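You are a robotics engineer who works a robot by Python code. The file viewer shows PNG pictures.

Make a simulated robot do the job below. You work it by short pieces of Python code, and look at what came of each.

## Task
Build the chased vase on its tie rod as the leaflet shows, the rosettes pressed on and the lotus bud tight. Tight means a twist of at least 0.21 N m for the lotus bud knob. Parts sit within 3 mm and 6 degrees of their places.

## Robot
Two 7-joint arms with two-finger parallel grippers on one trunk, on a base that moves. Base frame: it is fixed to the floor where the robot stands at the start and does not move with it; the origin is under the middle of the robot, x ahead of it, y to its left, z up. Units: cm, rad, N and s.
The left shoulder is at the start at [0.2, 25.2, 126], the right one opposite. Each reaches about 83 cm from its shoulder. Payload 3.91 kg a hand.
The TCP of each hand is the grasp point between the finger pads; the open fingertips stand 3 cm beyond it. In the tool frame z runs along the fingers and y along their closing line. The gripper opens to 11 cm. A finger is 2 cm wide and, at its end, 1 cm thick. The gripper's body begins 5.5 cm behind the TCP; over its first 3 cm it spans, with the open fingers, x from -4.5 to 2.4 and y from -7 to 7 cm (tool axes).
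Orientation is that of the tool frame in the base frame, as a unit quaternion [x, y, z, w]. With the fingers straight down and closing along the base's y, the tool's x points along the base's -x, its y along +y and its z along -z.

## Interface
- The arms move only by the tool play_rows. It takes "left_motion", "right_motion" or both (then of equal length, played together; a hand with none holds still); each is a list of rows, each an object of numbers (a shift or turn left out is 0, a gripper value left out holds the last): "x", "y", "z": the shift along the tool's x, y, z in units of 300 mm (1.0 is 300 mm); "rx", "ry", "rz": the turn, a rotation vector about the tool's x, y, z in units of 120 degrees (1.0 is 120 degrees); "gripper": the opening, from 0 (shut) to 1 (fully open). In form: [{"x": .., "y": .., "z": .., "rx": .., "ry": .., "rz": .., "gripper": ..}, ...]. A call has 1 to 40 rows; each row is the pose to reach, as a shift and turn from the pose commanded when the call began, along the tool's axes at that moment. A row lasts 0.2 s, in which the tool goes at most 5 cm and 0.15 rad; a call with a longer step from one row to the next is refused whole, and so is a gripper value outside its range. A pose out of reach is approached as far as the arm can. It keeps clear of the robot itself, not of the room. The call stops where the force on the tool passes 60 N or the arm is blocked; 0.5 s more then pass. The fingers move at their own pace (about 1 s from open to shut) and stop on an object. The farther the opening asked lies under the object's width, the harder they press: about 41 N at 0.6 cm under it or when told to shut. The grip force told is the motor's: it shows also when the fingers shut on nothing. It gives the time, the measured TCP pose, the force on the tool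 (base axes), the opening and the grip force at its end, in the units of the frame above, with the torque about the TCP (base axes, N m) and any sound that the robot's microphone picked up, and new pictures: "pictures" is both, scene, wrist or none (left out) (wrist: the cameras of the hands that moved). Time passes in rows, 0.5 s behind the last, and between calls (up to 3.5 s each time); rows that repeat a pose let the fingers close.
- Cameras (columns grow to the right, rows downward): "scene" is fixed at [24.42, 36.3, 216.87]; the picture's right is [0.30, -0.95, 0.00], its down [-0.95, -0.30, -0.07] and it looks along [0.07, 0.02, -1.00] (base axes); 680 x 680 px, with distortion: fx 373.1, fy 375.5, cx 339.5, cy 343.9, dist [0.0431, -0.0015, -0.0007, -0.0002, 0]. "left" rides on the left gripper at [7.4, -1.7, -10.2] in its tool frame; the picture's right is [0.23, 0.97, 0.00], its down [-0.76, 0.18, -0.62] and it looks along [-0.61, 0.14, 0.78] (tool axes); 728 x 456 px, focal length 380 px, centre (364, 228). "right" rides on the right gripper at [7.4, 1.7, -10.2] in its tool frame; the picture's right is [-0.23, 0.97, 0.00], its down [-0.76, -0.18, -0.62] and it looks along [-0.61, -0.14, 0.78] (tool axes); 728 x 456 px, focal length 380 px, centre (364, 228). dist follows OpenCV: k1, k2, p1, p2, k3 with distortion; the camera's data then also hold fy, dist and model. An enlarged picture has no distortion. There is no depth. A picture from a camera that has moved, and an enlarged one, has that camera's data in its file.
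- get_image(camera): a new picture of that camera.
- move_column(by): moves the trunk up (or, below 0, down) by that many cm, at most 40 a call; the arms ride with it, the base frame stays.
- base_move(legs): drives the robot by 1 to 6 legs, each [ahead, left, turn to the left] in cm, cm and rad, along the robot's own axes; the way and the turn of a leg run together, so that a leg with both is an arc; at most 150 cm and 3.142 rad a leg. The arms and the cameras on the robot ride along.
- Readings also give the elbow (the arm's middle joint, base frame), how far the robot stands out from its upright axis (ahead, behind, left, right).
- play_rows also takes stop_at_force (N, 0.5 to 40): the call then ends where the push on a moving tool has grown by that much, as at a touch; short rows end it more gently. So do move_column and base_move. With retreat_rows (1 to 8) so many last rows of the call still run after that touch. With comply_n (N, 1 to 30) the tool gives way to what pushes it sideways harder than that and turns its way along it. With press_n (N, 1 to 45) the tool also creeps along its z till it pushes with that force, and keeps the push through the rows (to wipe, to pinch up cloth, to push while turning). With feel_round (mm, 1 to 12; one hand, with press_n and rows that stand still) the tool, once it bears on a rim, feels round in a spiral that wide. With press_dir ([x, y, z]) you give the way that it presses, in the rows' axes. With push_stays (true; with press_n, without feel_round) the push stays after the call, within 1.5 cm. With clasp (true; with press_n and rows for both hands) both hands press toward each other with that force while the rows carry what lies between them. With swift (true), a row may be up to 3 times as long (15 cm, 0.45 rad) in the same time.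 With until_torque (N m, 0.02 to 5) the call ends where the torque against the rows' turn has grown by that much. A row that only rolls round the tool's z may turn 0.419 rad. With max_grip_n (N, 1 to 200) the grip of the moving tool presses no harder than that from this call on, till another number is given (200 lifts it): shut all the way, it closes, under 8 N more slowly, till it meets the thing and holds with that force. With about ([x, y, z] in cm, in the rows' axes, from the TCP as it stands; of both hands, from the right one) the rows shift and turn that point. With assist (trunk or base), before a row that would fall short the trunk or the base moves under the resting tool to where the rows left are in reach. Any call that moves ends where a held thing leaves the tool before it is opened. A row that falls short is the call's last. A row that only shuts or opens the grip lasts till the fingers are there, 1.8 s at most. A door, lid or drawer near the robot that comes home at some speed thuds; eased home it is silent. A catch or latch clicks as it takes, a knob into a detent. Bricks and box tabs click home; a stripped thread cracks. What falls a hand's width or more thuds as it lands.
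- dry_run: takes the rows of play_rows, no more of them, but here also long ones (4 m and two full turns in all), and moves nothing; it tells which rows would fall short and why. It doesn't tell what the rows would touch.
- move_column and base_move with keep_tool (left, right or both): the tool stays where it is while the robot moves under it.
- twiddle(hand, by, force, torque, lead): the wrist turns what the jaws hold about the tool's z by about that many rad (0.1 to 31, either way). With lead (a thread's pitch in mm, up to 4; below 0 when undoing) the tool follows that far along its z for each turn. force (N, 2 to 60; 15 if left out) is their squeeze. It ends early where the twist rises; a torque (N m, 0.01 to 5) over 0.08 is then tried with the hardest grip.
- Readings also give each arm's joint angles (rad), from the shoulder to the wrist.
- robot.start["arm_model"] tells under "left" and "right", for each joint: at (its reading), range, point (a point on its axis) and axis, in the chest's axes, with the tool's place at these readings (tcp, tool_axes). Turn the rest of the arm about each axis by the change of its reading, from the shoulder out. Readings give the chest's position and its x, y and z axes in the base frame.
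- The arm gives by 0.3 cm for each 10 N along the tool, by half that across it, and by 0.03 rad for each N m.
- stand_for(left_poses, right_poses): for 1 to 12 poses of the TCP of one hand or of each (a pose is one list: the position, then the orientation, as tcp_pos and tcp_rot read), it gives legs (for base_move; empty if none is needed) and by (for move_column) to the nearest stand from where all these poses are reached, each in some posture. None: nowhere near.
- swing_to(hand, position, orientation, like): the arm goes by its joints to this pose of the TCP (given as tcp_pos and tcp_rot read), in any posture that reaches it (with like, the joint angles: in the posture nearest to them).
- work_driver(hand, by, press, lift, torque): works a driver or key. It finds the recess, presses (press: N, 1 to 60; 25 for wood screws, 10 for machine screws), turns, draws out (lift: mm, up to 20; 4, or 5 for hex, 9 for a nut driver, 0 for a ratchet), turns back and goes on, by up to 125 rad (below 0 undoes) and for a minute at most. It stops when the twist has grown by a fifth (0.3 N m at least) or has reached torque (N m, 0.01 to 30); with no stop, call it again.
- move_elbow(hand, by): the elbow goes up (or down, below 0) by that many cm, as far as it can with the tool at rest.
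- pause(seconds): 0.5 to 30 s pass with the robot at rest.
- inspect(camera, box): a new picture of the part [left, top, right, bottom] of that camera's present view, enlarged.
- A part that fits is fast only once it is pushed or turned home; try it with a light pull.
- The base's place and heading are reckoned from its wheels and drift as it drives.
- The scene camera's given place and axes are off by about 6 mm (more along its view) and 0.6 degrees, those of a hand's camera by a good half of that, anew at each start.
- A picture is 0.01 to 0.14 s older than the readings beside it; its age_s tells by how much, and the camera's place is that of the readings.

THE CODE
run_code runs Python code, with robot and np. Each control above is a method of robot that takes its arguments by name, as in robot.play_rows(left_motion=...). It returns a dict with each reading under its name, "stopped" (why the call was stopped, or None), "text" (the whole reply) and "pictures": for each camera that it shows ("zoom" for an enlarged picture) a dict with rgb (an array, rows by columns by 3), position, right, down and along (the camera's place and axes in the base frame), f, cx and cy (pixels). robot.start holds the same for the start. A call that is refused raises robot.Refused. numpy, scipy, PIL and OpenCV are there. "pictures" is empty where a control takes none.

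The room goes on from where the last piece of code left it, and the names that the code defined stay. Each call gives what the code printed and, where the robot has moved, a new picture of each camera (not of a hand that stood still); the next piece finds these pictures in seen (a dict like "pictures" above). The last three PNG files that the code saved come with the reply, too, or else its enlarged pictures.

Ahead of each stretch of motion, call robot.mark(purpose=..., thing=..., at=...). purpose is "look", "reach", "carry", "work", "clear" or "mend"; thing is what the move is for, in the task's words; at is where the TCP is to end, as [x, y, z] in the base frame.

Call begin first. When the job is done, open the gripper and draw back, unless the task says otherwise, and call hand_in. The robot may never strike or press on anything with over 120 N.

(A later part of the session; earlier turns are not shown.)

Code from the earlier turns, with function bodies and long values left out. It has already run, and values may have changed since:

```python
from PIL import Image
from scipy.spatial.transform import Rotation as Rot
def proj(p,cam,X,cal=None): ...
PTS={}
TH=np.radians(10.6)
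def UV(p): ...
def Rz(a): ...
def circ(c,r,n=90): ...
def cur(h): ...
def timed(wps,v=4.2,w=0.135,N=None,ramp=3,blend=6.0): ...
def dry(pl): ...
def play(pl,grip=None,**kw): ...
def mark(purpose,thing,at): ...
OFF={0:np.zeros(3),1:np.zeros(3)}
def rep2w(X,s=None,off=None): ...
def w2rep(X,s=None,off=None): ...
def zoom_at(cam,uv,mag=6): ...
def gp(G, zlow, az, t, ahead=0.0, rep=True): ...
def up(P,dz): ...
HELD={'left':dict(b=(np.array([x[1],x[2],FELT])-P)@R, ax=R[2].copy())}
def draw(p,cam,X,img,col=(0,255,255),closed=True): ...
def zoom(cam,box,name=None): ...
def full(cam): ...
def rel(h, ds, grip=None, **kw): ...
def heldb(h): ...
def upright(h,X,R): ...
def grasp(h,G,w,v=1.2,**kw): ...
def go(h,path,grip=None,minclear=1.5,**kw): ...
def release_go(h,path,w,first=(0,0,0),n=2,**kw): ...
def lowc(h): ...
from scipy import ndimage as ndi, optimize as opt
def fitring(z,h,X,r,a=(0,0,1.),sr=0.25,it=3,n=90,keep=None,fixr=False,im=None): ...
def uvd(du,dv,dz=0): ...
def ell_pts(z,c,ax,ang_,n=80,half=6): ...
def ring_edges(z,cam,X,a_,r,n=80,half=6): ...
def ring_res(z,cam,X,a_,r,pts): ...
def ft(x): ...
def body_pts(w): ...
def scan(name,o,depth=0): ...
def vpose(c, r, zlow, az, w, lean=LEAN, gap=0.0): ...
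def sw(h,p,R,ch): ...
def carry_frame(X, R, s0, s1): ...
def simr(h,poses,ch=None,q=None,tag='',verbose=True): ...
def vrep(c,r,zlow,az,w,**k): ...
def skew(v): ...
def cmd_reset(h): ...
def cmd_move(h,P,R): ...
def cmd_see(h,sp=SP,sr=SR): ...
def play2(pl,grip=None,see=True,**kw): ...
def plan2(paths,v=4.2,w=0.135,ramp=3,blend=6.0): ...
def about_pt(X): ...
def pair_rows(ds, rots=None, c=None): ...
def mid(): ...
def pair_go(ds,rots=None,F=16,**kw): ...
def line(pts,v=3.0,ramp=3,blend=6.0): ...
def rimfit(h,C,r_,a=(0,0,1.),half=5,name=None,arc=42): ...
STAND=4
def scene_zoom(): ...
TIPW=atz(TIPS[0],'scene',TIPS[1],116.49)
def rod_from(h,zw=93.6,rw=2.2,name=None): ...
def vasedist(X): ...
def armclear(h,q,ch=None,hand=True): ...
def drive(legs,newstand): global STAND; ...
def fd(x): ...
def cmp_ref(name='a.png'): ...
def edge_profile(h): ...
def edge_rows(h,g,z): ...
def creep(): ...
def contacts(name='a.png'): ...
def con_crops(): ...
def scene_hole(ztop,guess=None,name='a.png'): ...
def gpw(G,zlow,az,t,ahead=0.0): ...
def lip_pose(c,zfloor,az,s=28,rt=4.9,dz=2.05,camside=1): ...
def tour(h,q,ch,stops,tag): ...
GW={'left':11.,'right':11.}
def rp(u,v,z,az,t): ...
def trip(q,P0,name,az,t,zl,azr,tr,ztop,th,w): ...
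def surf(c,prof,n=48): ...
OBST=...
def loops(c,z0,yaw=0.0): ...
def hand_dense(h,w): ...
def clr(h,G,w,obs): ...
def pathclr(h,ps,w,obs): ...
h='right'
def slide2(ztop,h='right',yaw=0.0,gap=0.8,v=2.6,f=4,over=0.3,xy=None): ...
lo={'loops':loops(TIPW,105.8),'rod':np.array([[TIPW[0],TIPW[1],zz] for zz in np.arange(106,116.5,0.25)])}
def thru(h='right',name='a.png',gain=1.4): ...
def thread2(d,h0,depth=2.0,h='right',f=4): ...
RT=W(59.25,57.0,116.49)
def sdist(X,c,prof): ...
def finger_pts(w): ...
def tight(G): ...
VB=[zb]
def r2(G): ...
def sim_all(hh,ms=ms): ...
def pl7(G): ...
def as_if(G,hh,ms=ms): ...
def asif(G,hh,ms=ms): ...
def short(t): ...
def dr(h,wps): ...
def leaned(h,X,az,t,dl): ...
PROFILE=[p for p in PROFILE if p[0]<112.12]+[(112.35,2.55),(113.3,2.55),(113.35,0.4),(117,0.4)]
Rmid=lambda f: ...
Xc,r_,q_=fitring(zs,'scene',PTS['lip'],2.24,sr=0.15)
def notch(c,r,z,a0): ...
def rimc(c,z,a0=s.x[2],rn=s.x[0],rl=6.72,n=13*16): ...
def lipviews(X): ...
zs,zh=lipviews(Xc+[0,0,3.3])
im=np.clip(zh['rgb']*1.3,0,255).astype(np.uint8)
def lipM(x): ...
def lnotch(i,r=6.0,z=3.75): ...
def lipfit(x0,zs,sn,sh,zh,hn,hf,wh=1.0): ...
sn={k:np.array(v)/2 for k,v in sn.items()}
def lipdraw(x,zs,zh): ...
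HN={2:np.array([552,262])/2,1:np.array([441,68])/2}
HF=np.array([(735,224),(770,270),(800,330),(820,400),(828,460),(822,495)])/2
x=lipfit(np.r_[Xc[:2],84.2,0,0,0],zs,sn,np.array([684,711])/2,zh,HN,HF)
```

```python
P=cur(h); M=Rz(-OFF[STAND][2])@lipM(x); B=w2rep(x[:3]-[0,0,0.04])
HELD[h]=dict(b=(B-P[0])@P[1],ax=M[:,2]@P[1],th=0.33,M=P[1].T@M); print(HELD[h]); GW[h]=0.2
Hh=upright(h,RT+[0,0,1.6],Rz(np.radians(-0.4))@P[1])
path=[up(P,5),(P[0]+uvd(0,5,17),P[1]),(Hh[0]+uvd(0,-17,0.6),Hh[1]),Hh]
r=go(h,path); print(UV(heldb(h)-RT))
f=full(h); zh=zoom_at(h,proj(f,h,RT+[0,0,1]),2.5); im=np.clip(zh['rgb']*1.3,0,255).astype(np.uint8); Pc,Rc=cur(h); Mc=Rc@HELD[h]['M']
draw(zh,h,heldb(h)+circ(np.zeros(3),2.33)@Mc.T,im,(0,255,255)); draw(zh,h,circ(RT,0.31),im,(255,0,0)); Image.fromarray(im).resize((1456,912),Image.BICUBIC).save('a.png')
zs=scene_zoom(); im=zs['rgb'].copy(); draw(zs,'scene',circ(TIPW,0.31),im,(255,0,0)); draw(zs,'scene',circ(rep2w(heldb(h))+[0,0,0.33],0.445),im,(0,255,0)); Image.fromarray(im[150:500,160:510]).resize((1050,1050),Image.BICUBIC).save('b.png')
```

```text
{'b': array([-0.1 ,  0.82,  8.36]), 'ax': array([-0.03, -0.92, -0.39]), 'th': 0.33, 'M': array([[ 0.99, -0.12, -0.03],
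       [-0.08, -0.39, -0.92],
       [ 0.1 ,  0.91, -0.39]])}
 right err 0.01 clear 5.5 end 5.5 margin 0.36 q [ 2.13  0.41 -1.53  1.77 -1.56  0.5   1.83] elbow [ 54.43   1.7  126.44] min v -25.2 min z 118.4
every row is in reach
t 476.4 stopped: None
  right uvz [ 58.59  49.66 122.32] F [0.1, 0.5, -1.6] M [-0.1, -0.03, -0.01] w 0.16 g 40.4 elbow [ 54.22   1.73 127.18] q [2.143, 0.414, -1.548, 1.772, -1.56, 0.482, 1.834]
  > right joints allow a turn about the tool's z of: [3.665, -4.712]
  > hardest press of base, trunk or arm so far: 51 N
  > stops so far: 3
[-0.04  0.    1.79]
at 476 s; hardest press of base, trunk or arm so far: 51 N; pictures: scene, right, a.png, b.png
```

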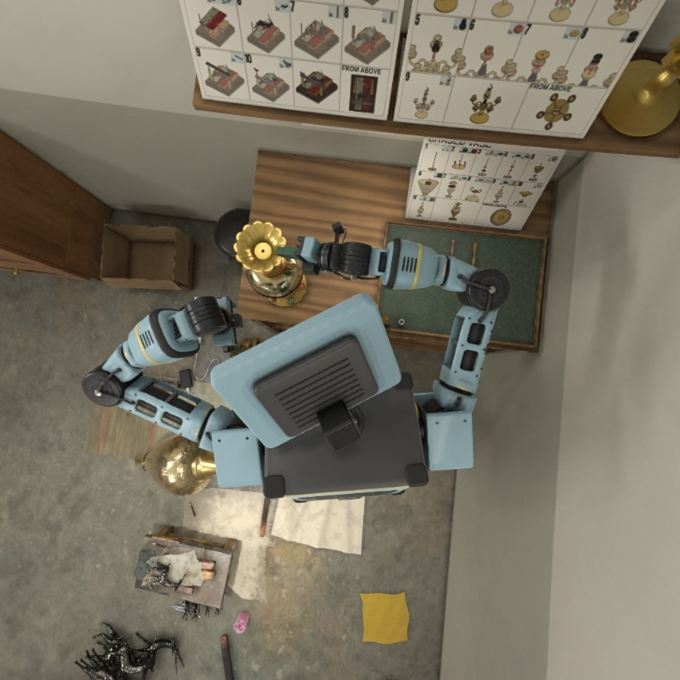

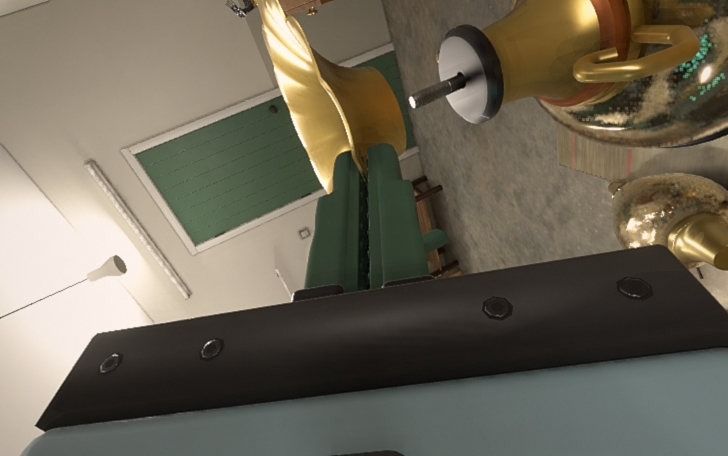

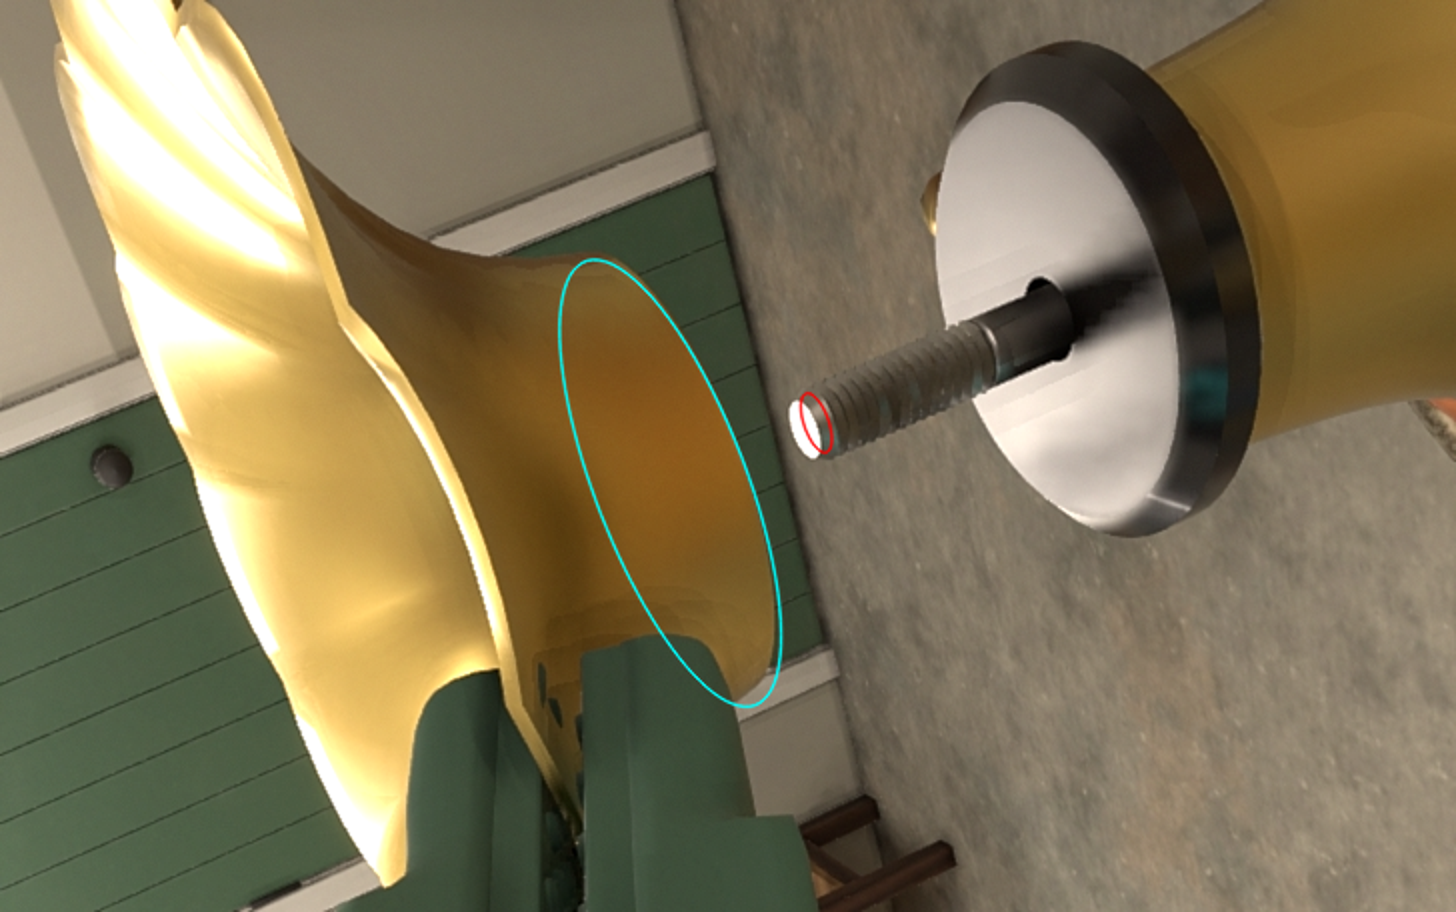

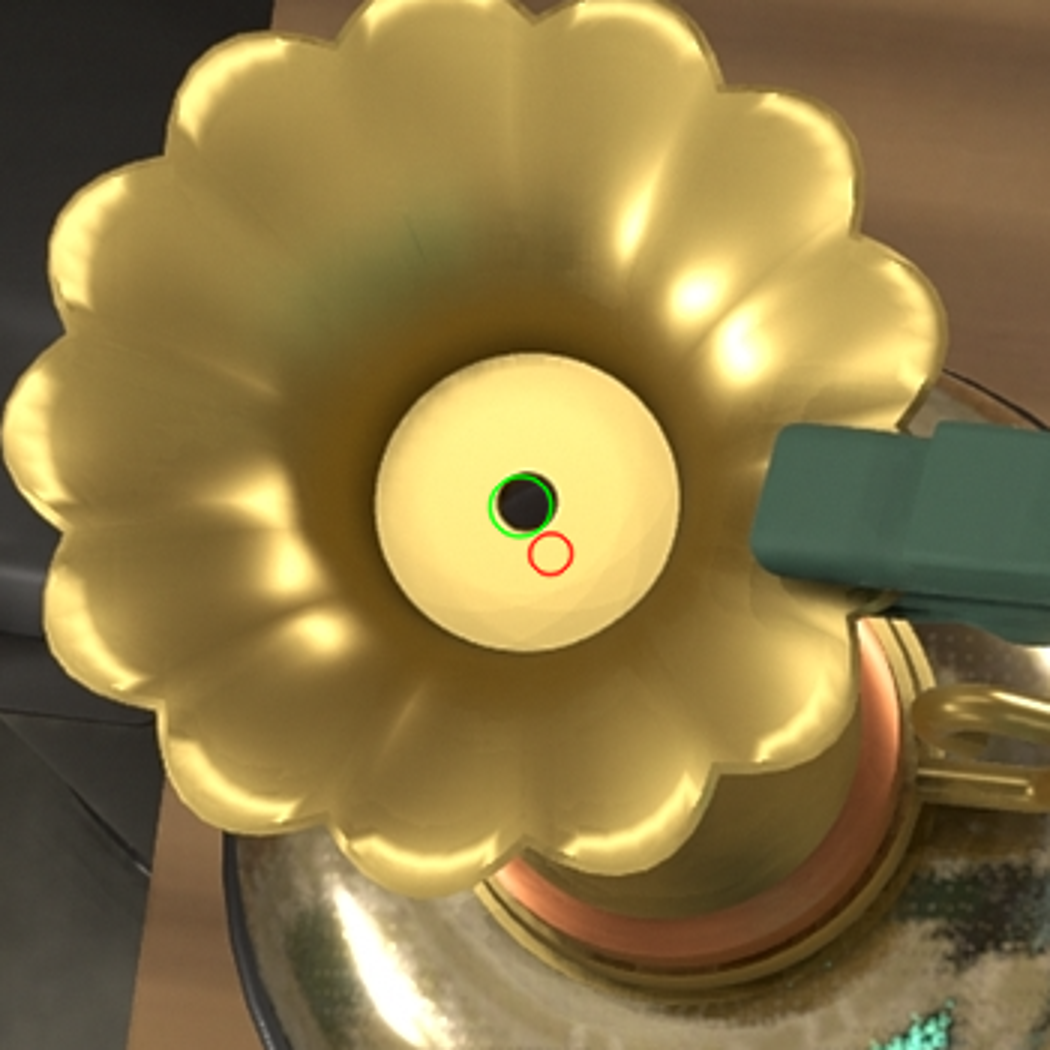

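```python
r=thread2(uvd(-0.09,0.07),1.7,depth=2.0,f=3)
zs=scene_zoom(); im=zs['rgb'].copy(); Image.fromarray(im[150:500,160:510]).resize((1050,1050),Image.BICUBIC).save('b.png')
```

```text
t 478.4 stopped: stopped in row 8 (right hand): the force on the tool changed by as much as was asked; the commanded pose now lies on the row's line, as far along as the tool got
  right uvz [ 58.64  49.63 120.46] F [-0.2, 0.0, -0.7] M [-0.01, 0.02, 0.04] w 0.16 g 40.7 elbow [ 54.51   1.74 125.6 ] q [2.11, 0.415, -1.566, 1.785, -1.616, 0.457, 1.859]
  > right joints allow a turn about the tool's z of: [1.222, -4.887]
  > hardest press of base, trunk or arm so far: 51 N
  > stops so far: 3
  > stopped in row 8 (right hand): the force on the tool changed by as much as was asked; the commanded pose now lies on the row's line, as far along as the tool got
off [ 0.   -0.02 -0.05]
at 478 s; hardest press of base, trunk or arm so far: 51 N; pictures: scene, right, b.png
```

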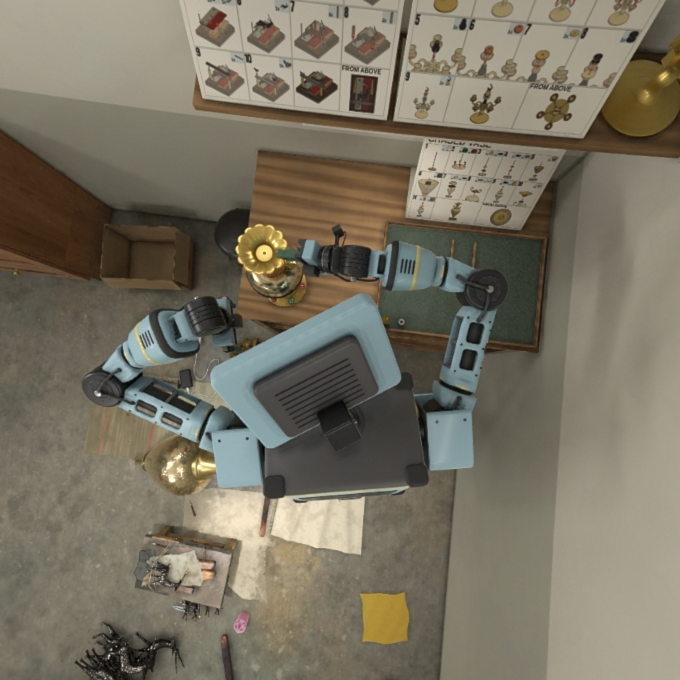

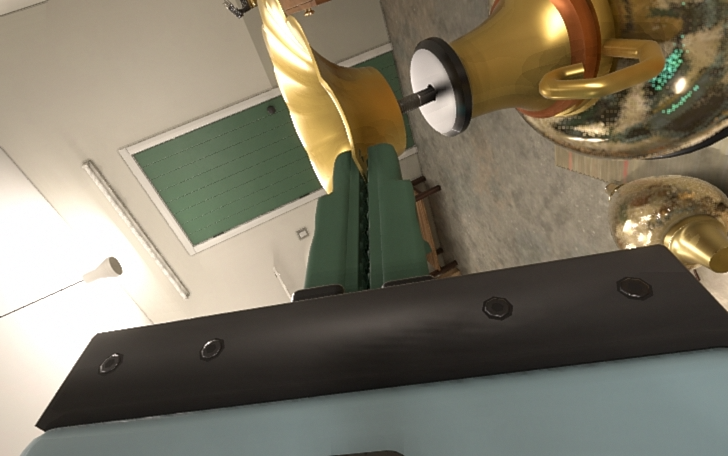

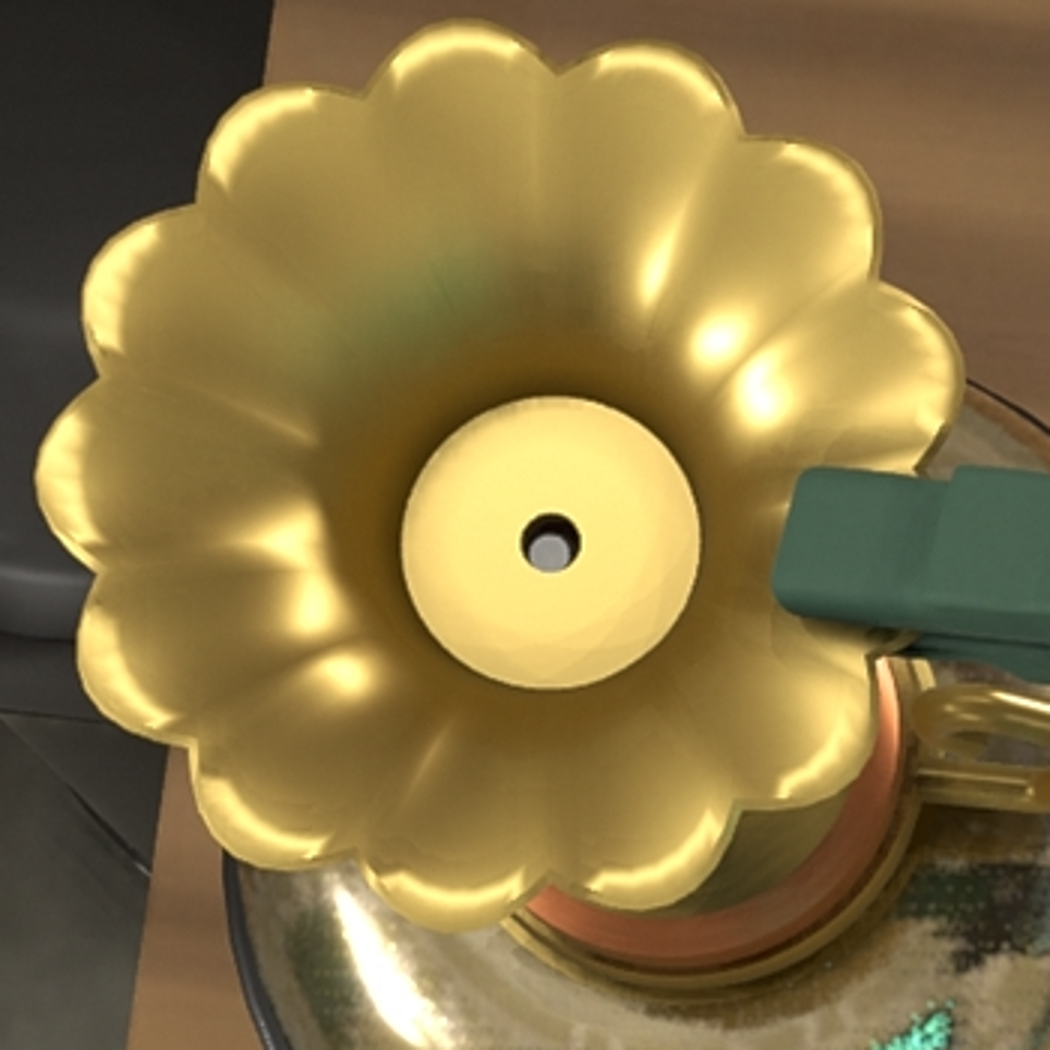

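```python
dl=uvd(-0.075,0.06)
r=rel(h,[dl+[0,0,0.03]]+[dl+[0,0,-k] for k in(0.15,0.4,0.8,1.3,1.8,2.2)],stop_at_force=4); print(UV(heldb(h)-RT))
zs=scene_zoom(); im=zs['rgb'].copy(); Image.fromarray(im[150:500,160:510]).resize((1050,1050),Image.BICUBIC).save('b.png')
```

```text
t 480.2 stopped: None
  right uvz [ 58.62  49.77 118.17] F [-0.3, 0.5, -1.8] M [-0.11, 0.01, 0.02] w 0.16 g 41.3 elbow [ 54.25   1.45 124.59] q [2.075, 0.417, -1.588, 1.803, -1.696, 0.431, 1.901]
  > right joints allow a turn about the tool's z of: [1.222, -4.887]
  > hardest press of base, trunk or arm so far: 51 N
  > stops so far: 3
[ 0.    0.11 -2.35]
at 480 s; hardest press of base, trunk or arm so far: 51 N; pictures: scene, right, b.png
```

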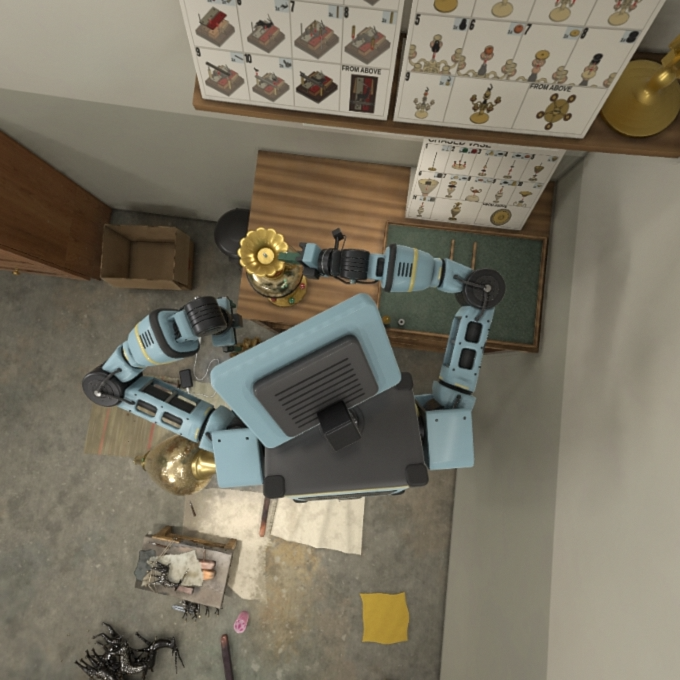

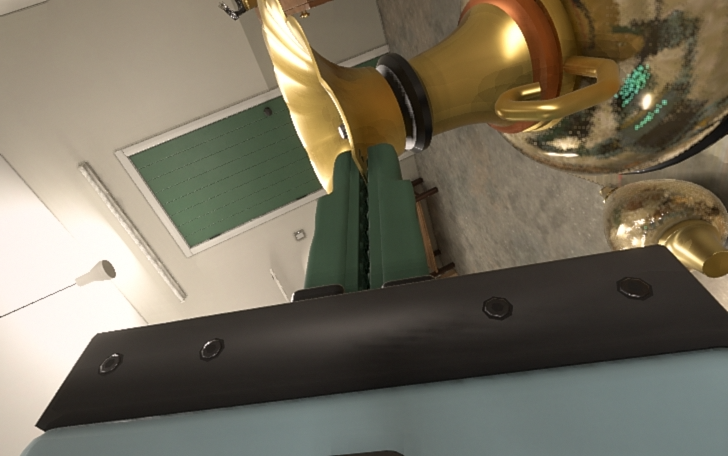

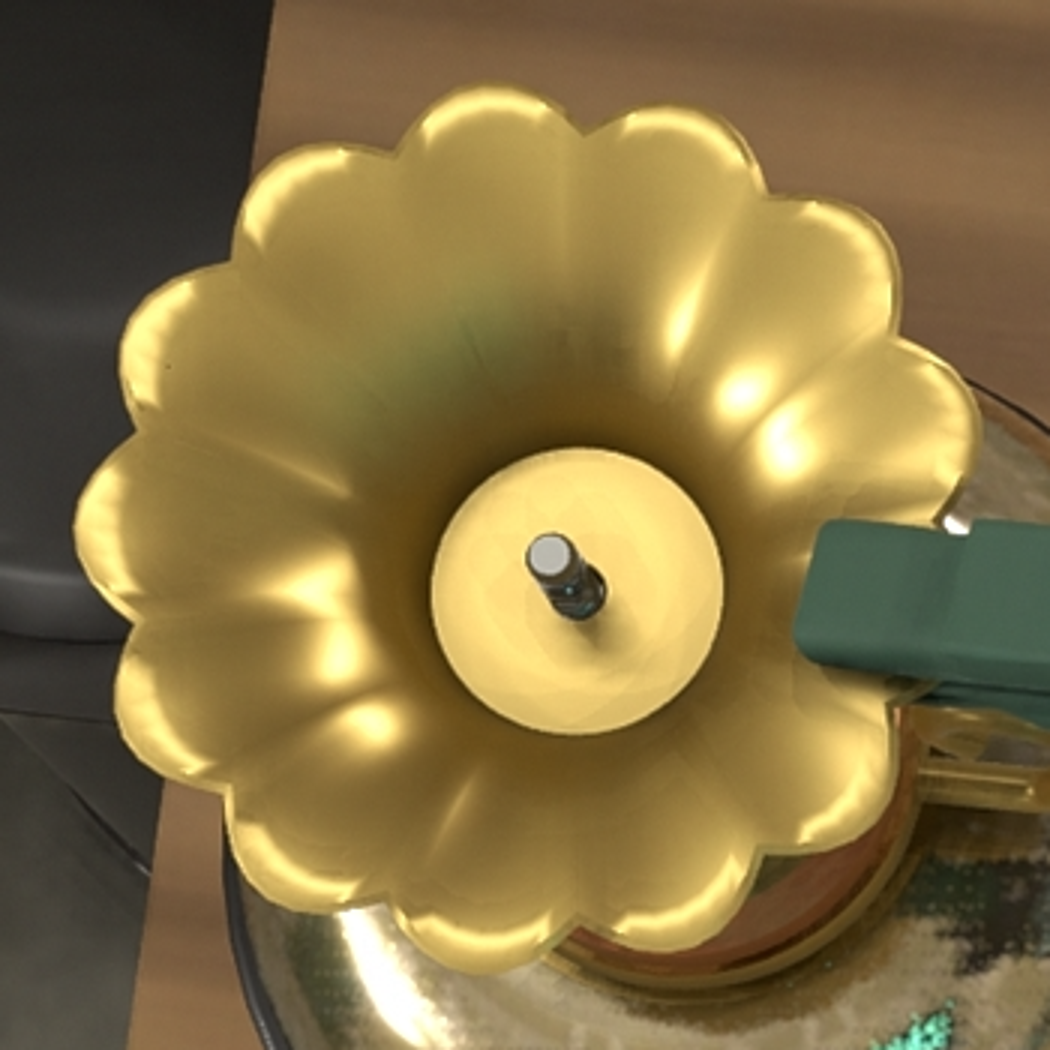

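```python
zf=zoom('scene',[484,202,516,234]); im=np.clip(zf['rgb']*1.4,0,255).astype(np.uint8); Image.fromarray(im).save('a.png')
zg=zoom('scene',[400,130,570,240]); Image.fromarray(np.clip(zg['rgb']*1.3,0,255).astype(np.uint8)).resize((zg['rgb'].shape[1]*2,zg['rgb'].shape[0]*2),Image.BICUBIC).save('b.png'); print(zg['rgb'].shape,zf['rgb'].shape)
```

```text
(680, 680, 3) (680, 680, 3)
at 480 s; hardest press of base, trunk or arm so far: 51 N; pictures: a.png, b.png
```

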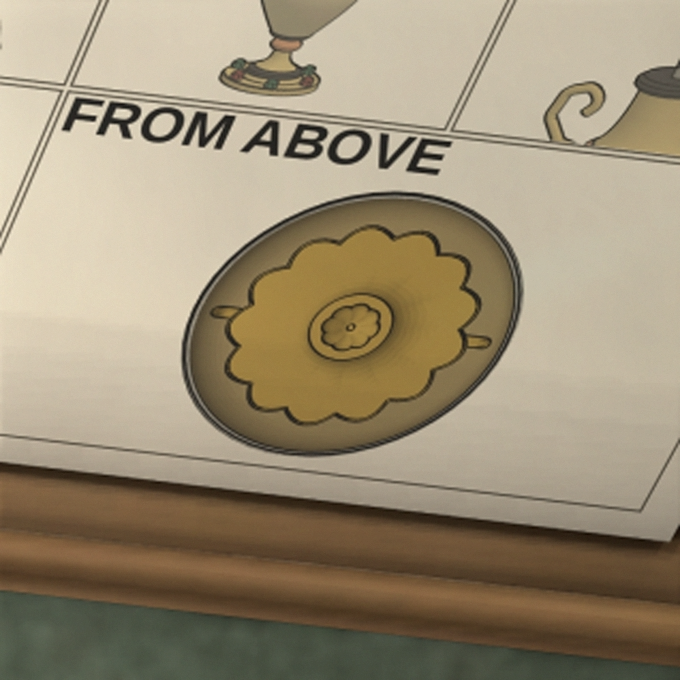

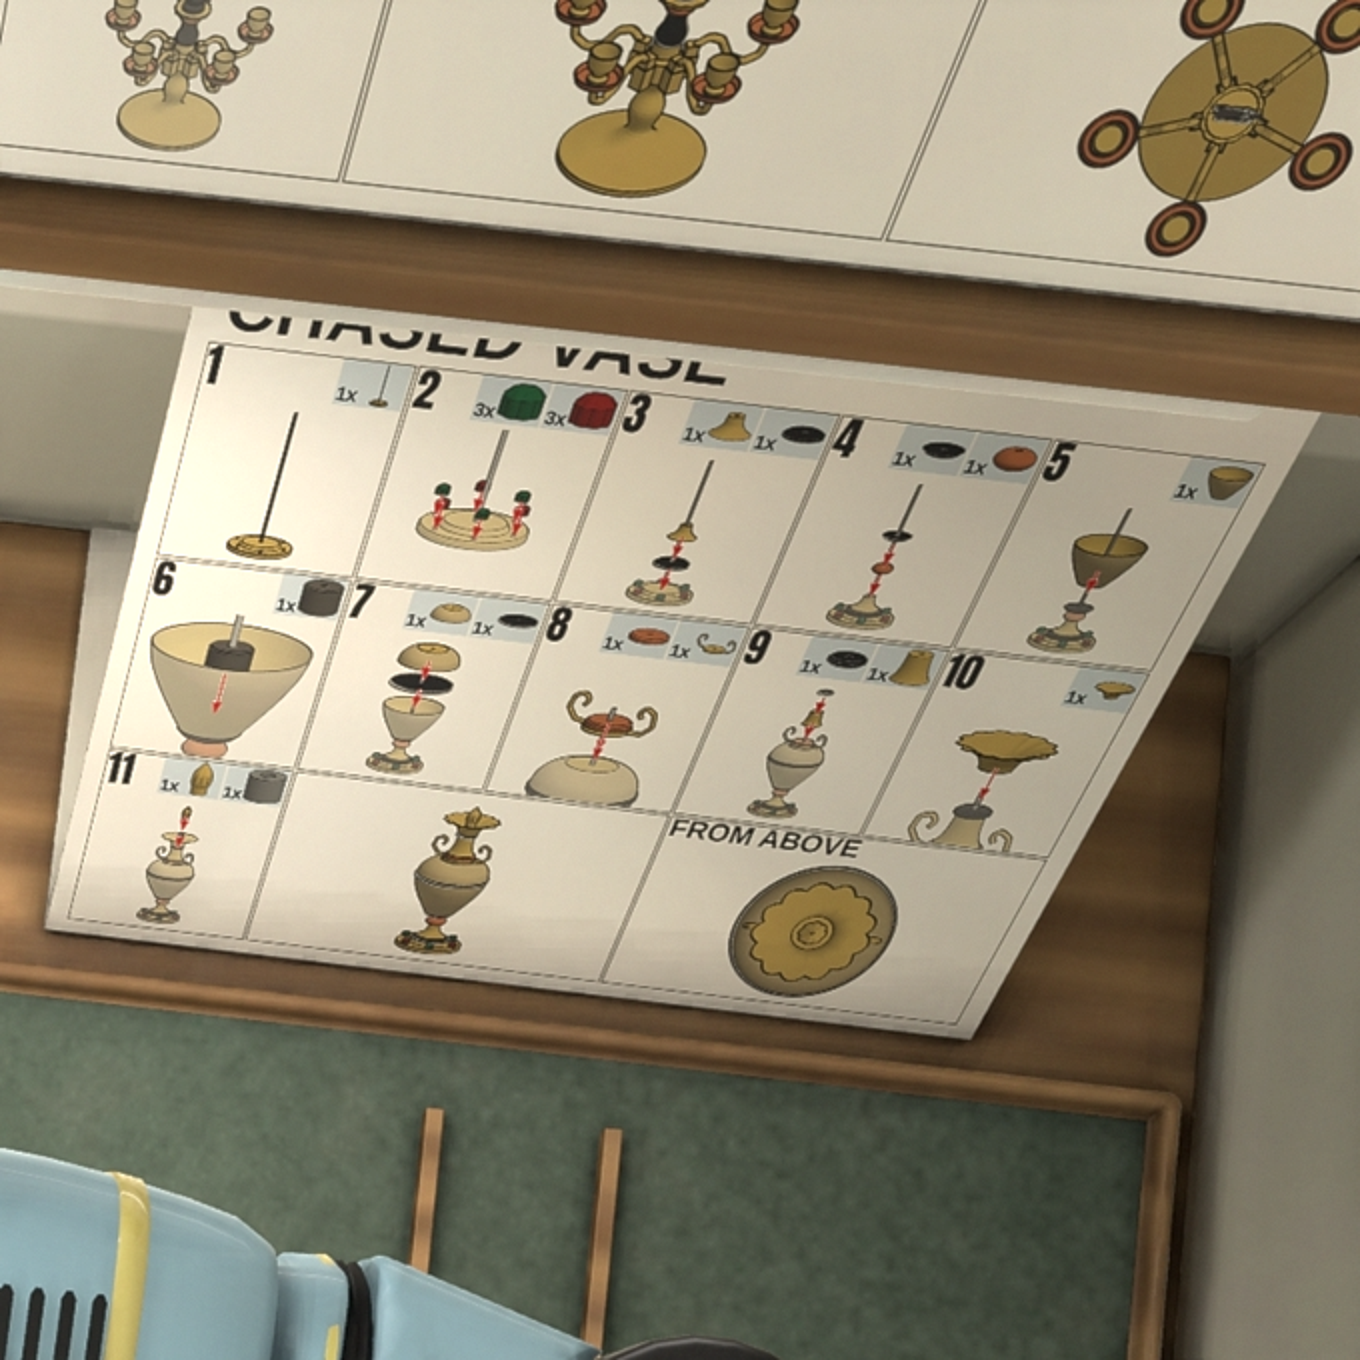

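```python
r=rel(h,[[0,0,-k] for k in(0.3,0.55,0.8,1.0,1.2)],stop_at_force=3); print(UV(heldb(h)))
f=full(h); zh=zoom_at(h,proj(f,h,heldb(h)),3); Image.fromarray(np.clip(zh['rgb']*1.3,0,255).astype(np.uint8)).save('a.png')
```

```text
t 481.7 stopped: stopped in row 5 (right hand): the force on the tool changed by as much as was asked; the commanded pose now lies on the row's line, as far along as the tool got
  right uvz [ 58.62  49.62 117.48] F [0.2, -0.5, 0.5] M [-0.05, -0.06, -0.01] w 0.16 g 41.2 elbow [ 54.93   1.44 124.2 ] q [2.059, 0.421, -1.59, 1.806, -1.719, 0.422, 1.909]
  > right joints allow a turn about the tool's z of: [1.222, -6.283]
  > hardest press of base, trunk or arm so far: 51 N
  > stops so far: 3
  > stopped in row 5 (right hand): the force on the tool changed by as much as was asked; the commanded pose now lies on the row's line, as far along as the tool got
[ 59.23  56.98 113.47]
at 482 s; hardest press of base, trunk or arm so far: 51 N; pictures: scene, right, a.png
```

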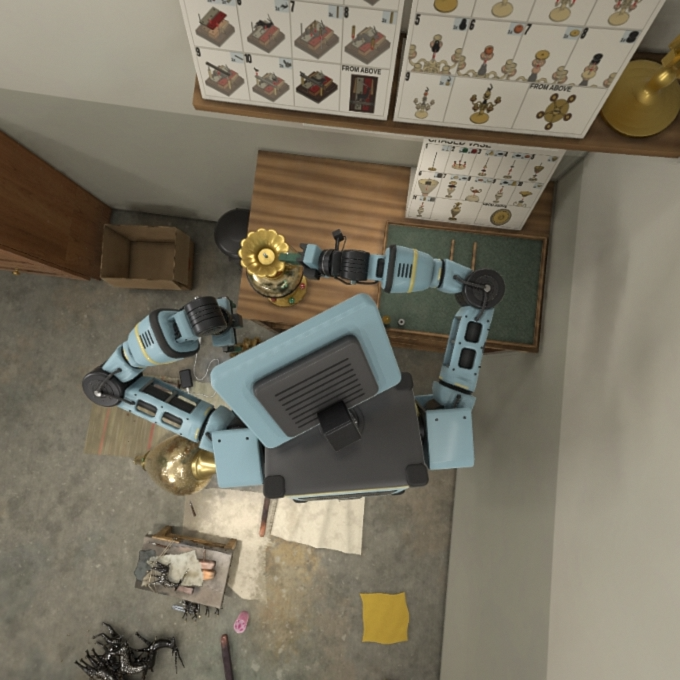

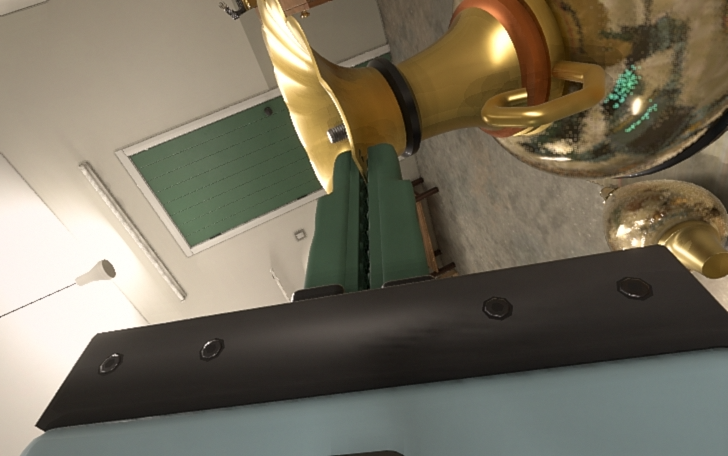

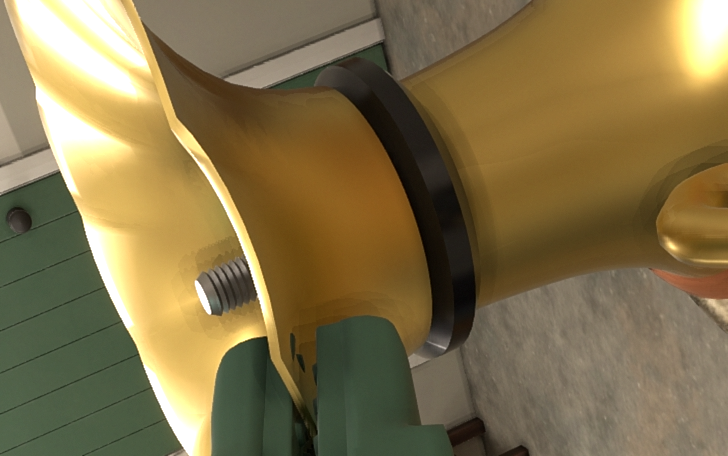

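```python
PROFILE=[p for p in PROFILE if p[0]<113.32]+[(113.4,2.4),(115.2,3.3),(116.1,4.8),(116.9,6.8),(116.95,0.4),(117,0.4)]
lo['lip']=surf(TIPW,[(113.7,0.45),(113.7,2.24),(114.4,2.6),(115.2,3.15),(116.1,4.7),(116.9,6.8)],n=90)
ob={k:v for k,v in OBST.items() if k in('rim','bud')}
P=cur(h)
for az,t in((65,30),(72,30),(80,30),(90,30)):
    G=gp(PTS['spacer'],81.55,az,t); Hv=up(G,3.2)
    Rm=Rot.from_matrix(P[1]).inv()*Rot.from_matrix(G[1])
    path=[(P[0]-P[1][:,2]*6,P[1]),(P[0]+uvd(0,-16,2),Rmid(0.12)),(Hv[0]+uvd(4,3,15),Rmid(0.9)),up(Hv,4),Hv]
    ps=timed([P]+path+[G]); print(az,t,clr(h,gpw(PTS['spacer'],81.55,az,t),2.9,ob),clr(h,gpw(TIPW,114.45,az,t),2.75,lo)); simr(h,ps,tag=f'  n={len(ps)}'); dry({h:ps})
```

```text
65 30 {'bud': 1.79, 'rim': 0.31} {'loops': 5.69, 'rod': 1.38, 'lip': 0.36}
  n=21 right R err 0.01 clear -0.3 margin 0.07 q [ 1.54  1.28 -1.88  2.32 -2.33  0.67  0.35] elbow [ 39.09 -22.52 114.43] min v -23.6
every row is in reach
72 30 {'bud': 2.03, 'rim': 0.24} {'loops': 5.8, 'rod': 1.38, 'lip': 0.36}
  n=21 right R err 0.01 clear -0.3 margin 0.11 q [ 1.51  1.29 -1.83  2.28 -2.17  0.66  0.1 ] elbow [ 38.92 -22.6  114.31] min v -23.7
every row is in reach
80 30 {'bud': 2.24, 'rim': 0.2} {'loops': 5.91, 'rod': 1.38, 'lip': 0.36}
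  n=22 right R err 0.01 clear -0.3 margin 0.16 q [ 1.47  1.28 -1.76  2.24 -1.98  0.67 -0.19] elbow [ 38.9  -22.55 114.03] min v -23.6
every row is in reach
90 30 {'bud': 2.56, 'rim': 0.2} {'loops': 6.09, 'rod': 1.38, 'lip': 0.36}
  n=22 right R err 0.01 clear -0.3 margin 0.22 q [ 1.42  1.27 -1.68  2.19 -1.78  0.72 -0.51] elbow [ 39.13 -22.29 113.47] min v -23.3
every row is in reach
at 482 s; hardest press of base, trunk or arm so far: 51 N; pictures: scene
```

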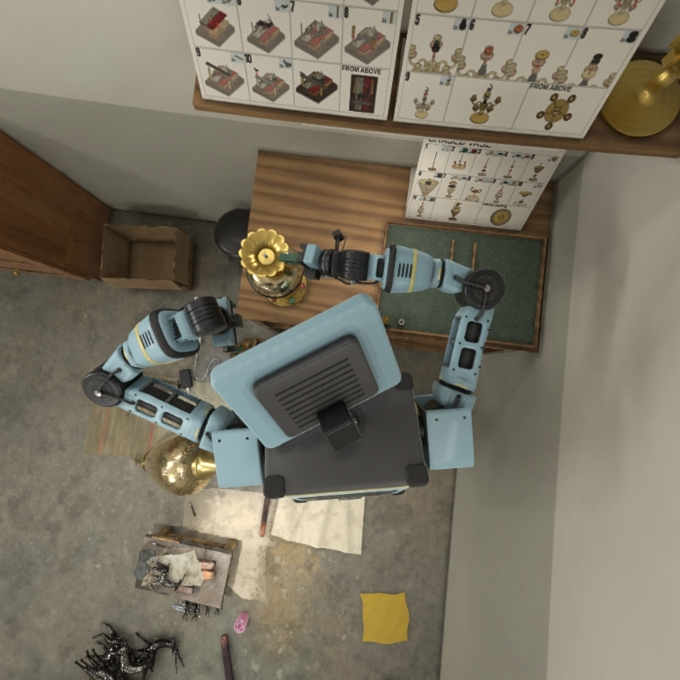

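```python
G=gp(PTS['spacer'],81.6,70,30); Hv=up(G,2.6)
Rm=Rot.from_matrix(P[1]).inv()*Rot.from_matrix(G[1])
path=[(P[0]-P[1][:,2]*6,P[1]),(P[0]+uvd(0,-16,2),Rmid(0.12)),(Hv[0]+uvd(4,3,15),Rmid(0.9)),up(Hv,4),Hv]
GW[h]=3.0; ps=release_go(h,path,3.0); print([pathclr(h,[p],3.0,lo) for p in ps[1:6]],pathclr(h,ps[-8:],3.0,ob))
mark('clear','lip',path[1][0])
r=play({h:ps},{h:3.0},pictures='wrist')
X0=w2rep(PTS['spacer']); f=full(h); z=zoom_at(h,proj(f,h,X0),3); im=np.clip(z['rgb']*1.3,0,255).astype(np.uint8)
Xh,r1,q1=fitring(z,h,X0,0.44,sr=0.25,im=im); Xo,r2_,q2=fitring(z,h,Xh,1.13,sr=0.15,im=im)
print(UV(X0),UV(Xh),r1,q1,UV(Xo),r2_,q2); Image.fromarray(im).save('a.png')
zs=scene_zoom(); im=zs['rgb'].copy(); draw(zs,'scene',rimc(TIPW,117.1,a0=0),im,(255,0,0)); Image.fromarray(im[150:550,160:560]).resize((1000,1000),Image.BICUBIC).save('b.png')
zb=zoom_at(h,proj(f,h,w2rep(PTS['bud']-[0,0,2.5])),2.5); VB.append(zb); Image.fromarray(np.clip(zb['rgb']*1.4,0,255).astype(np.uint8)).save('c.png')
```

```text
right err 0.01 clear 0.8 end 33.3 margin 0.1 q [ 1.57  1.32 -1.82  2.35 -2.14  0.71  0.14] elbow [ 38.33 -23.14 115.38] min v -23.6 min z 118.9
every row is in reach
[{'loops': 3.13, 'rod': 4.3, 'lip': 1.21}, {'loops': 3.36, 'rod': 4.99, 'lip': 1.19}, {'loops': 4.62, 'rod': 7.04, 'lip': 1.3}, {'loops': 7.03, 'rod': 10.42, 'lip': 4.13}, {'loops': 10.17, 'rod': 14.27, 'lip': 7.7}] {'bud': 2.27, 'rim': 2.37}
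t 486.8 stopped: None
  right uvz [50.57 12.81 87.33] F [0.6, -0.3, -0.3] M [0.01, -0.02, 0.01] w 3.06 g 0.1 elbow [ 38.09 -23.28 115.4 ] q [1.58, 1.326, -1.819, 2.356, -2.133, 0.714, 0.143]
  > right joints allow a turn about the tool's z of: [2.967, -3.316]
  > hardest press of base, trunk or arm so far: 51 N
  > stops so far: 3
[50.89 13.49 82.31] [50.87 13.4  82.31] 0.44612316403482244 1.0 [50.88 13.4  82.31] 1.0961556906958614 1.0
at 487 s; hardest press of base, trunk or arm so far: 51 N; pictures: scene, right, a.png, b.png, c.png
```

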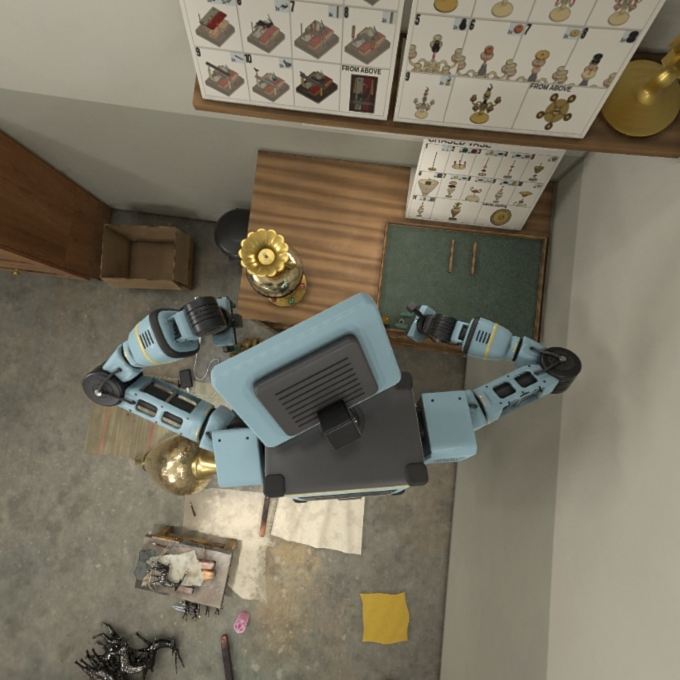

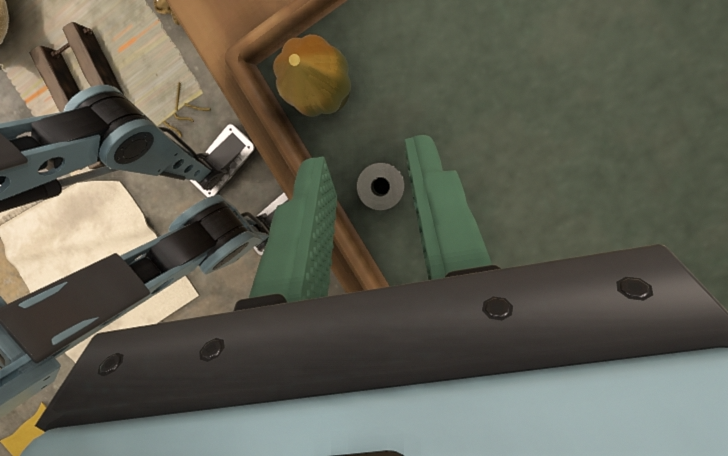

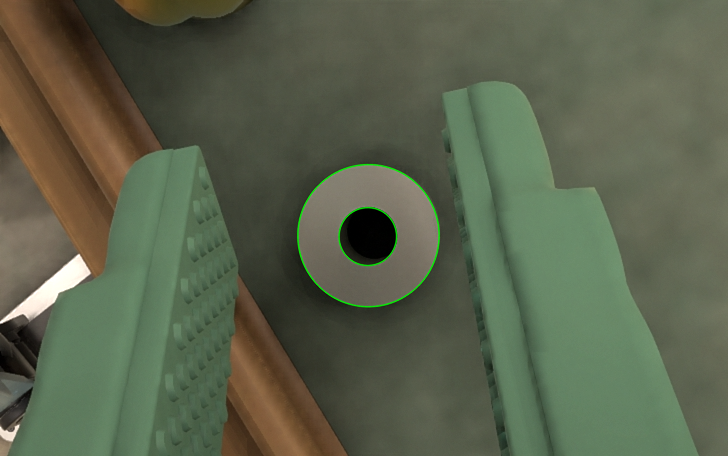

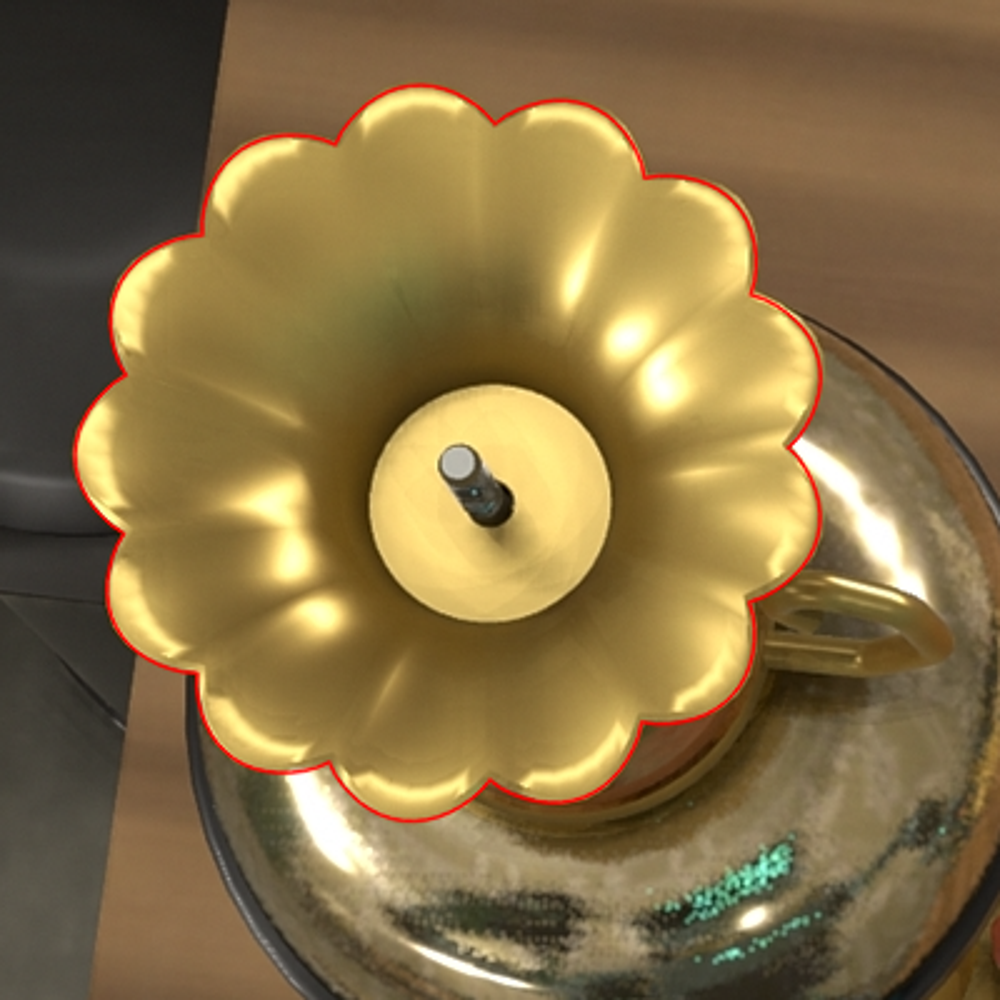

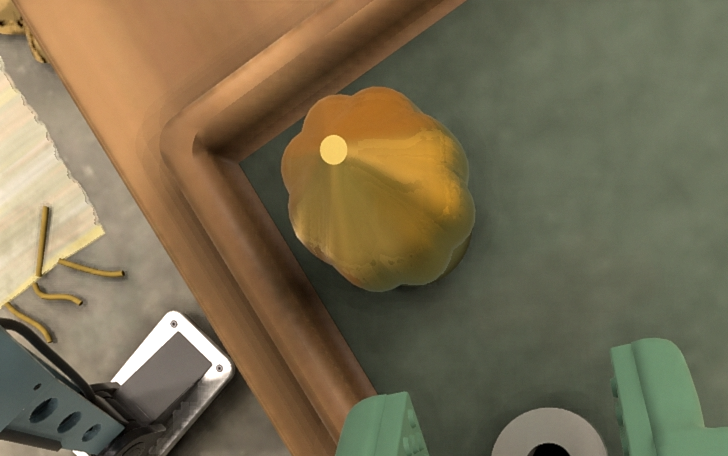

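```python
X=(Xh+Xo)/2; G=gp(rep2w(X)+uvd(0.05,0),81.62,70,30)
mark('reach','spacer',G[0])
r=grasp(h,G,3.0,v=1.0,pictures='wrist'); print(lowc(h))
f=full(h); z=zoom_at(h,proj(f,h,X),3); im=np.clip(z['rgb']*1.3,0,255).astype(np.uint8)
Xh,r1,q1=fitring(z,h,X,0.44,sr=0.25,im=im); Xo,r2_,q2=fitring(z,h,Xh,1.1,sr=0.1,im=im)
print(UV(X),UV(Xh),r1,q1,UV(Xo),r2_,q2); Image.fromarray(im).save('a.png')
zb=zoom_at(h,proj(f,h,w2rep(PTS['bud']-[0,0,2.5])),2.5); VB.append(zb)
```

```text
t 488.5 stopped: None
  right uvz [50.71 12.83 84.81] F [0.4, 0.2, 0.1] M [0.03, 0.03, 0.02] w 2.06 g 41.4 elbow [ 38.94 -22.62 114.49] q [1.517, 1.286, -1.829, 2.304, -2.208, 0.679, 0.173]
  > right joints allow a turn about the tool's z of: [2.967, -3.491]
  > hardest press of base, trunk or arm so far: 51 N
  > stops so far: 3
  off [-0.01  0.03  0.09] 0.51
81.70662800777582
[50.87 13.4  82.31] [50.87 13.37 82.31] 0.4510079476016033 1.0 [50.87 13.38 82.31] 1.1009168506554552 0.7777777777777778
at 489 s; hardest press of base, trunk or arm so far: 51 N; pictures: scene, right, a.png
```

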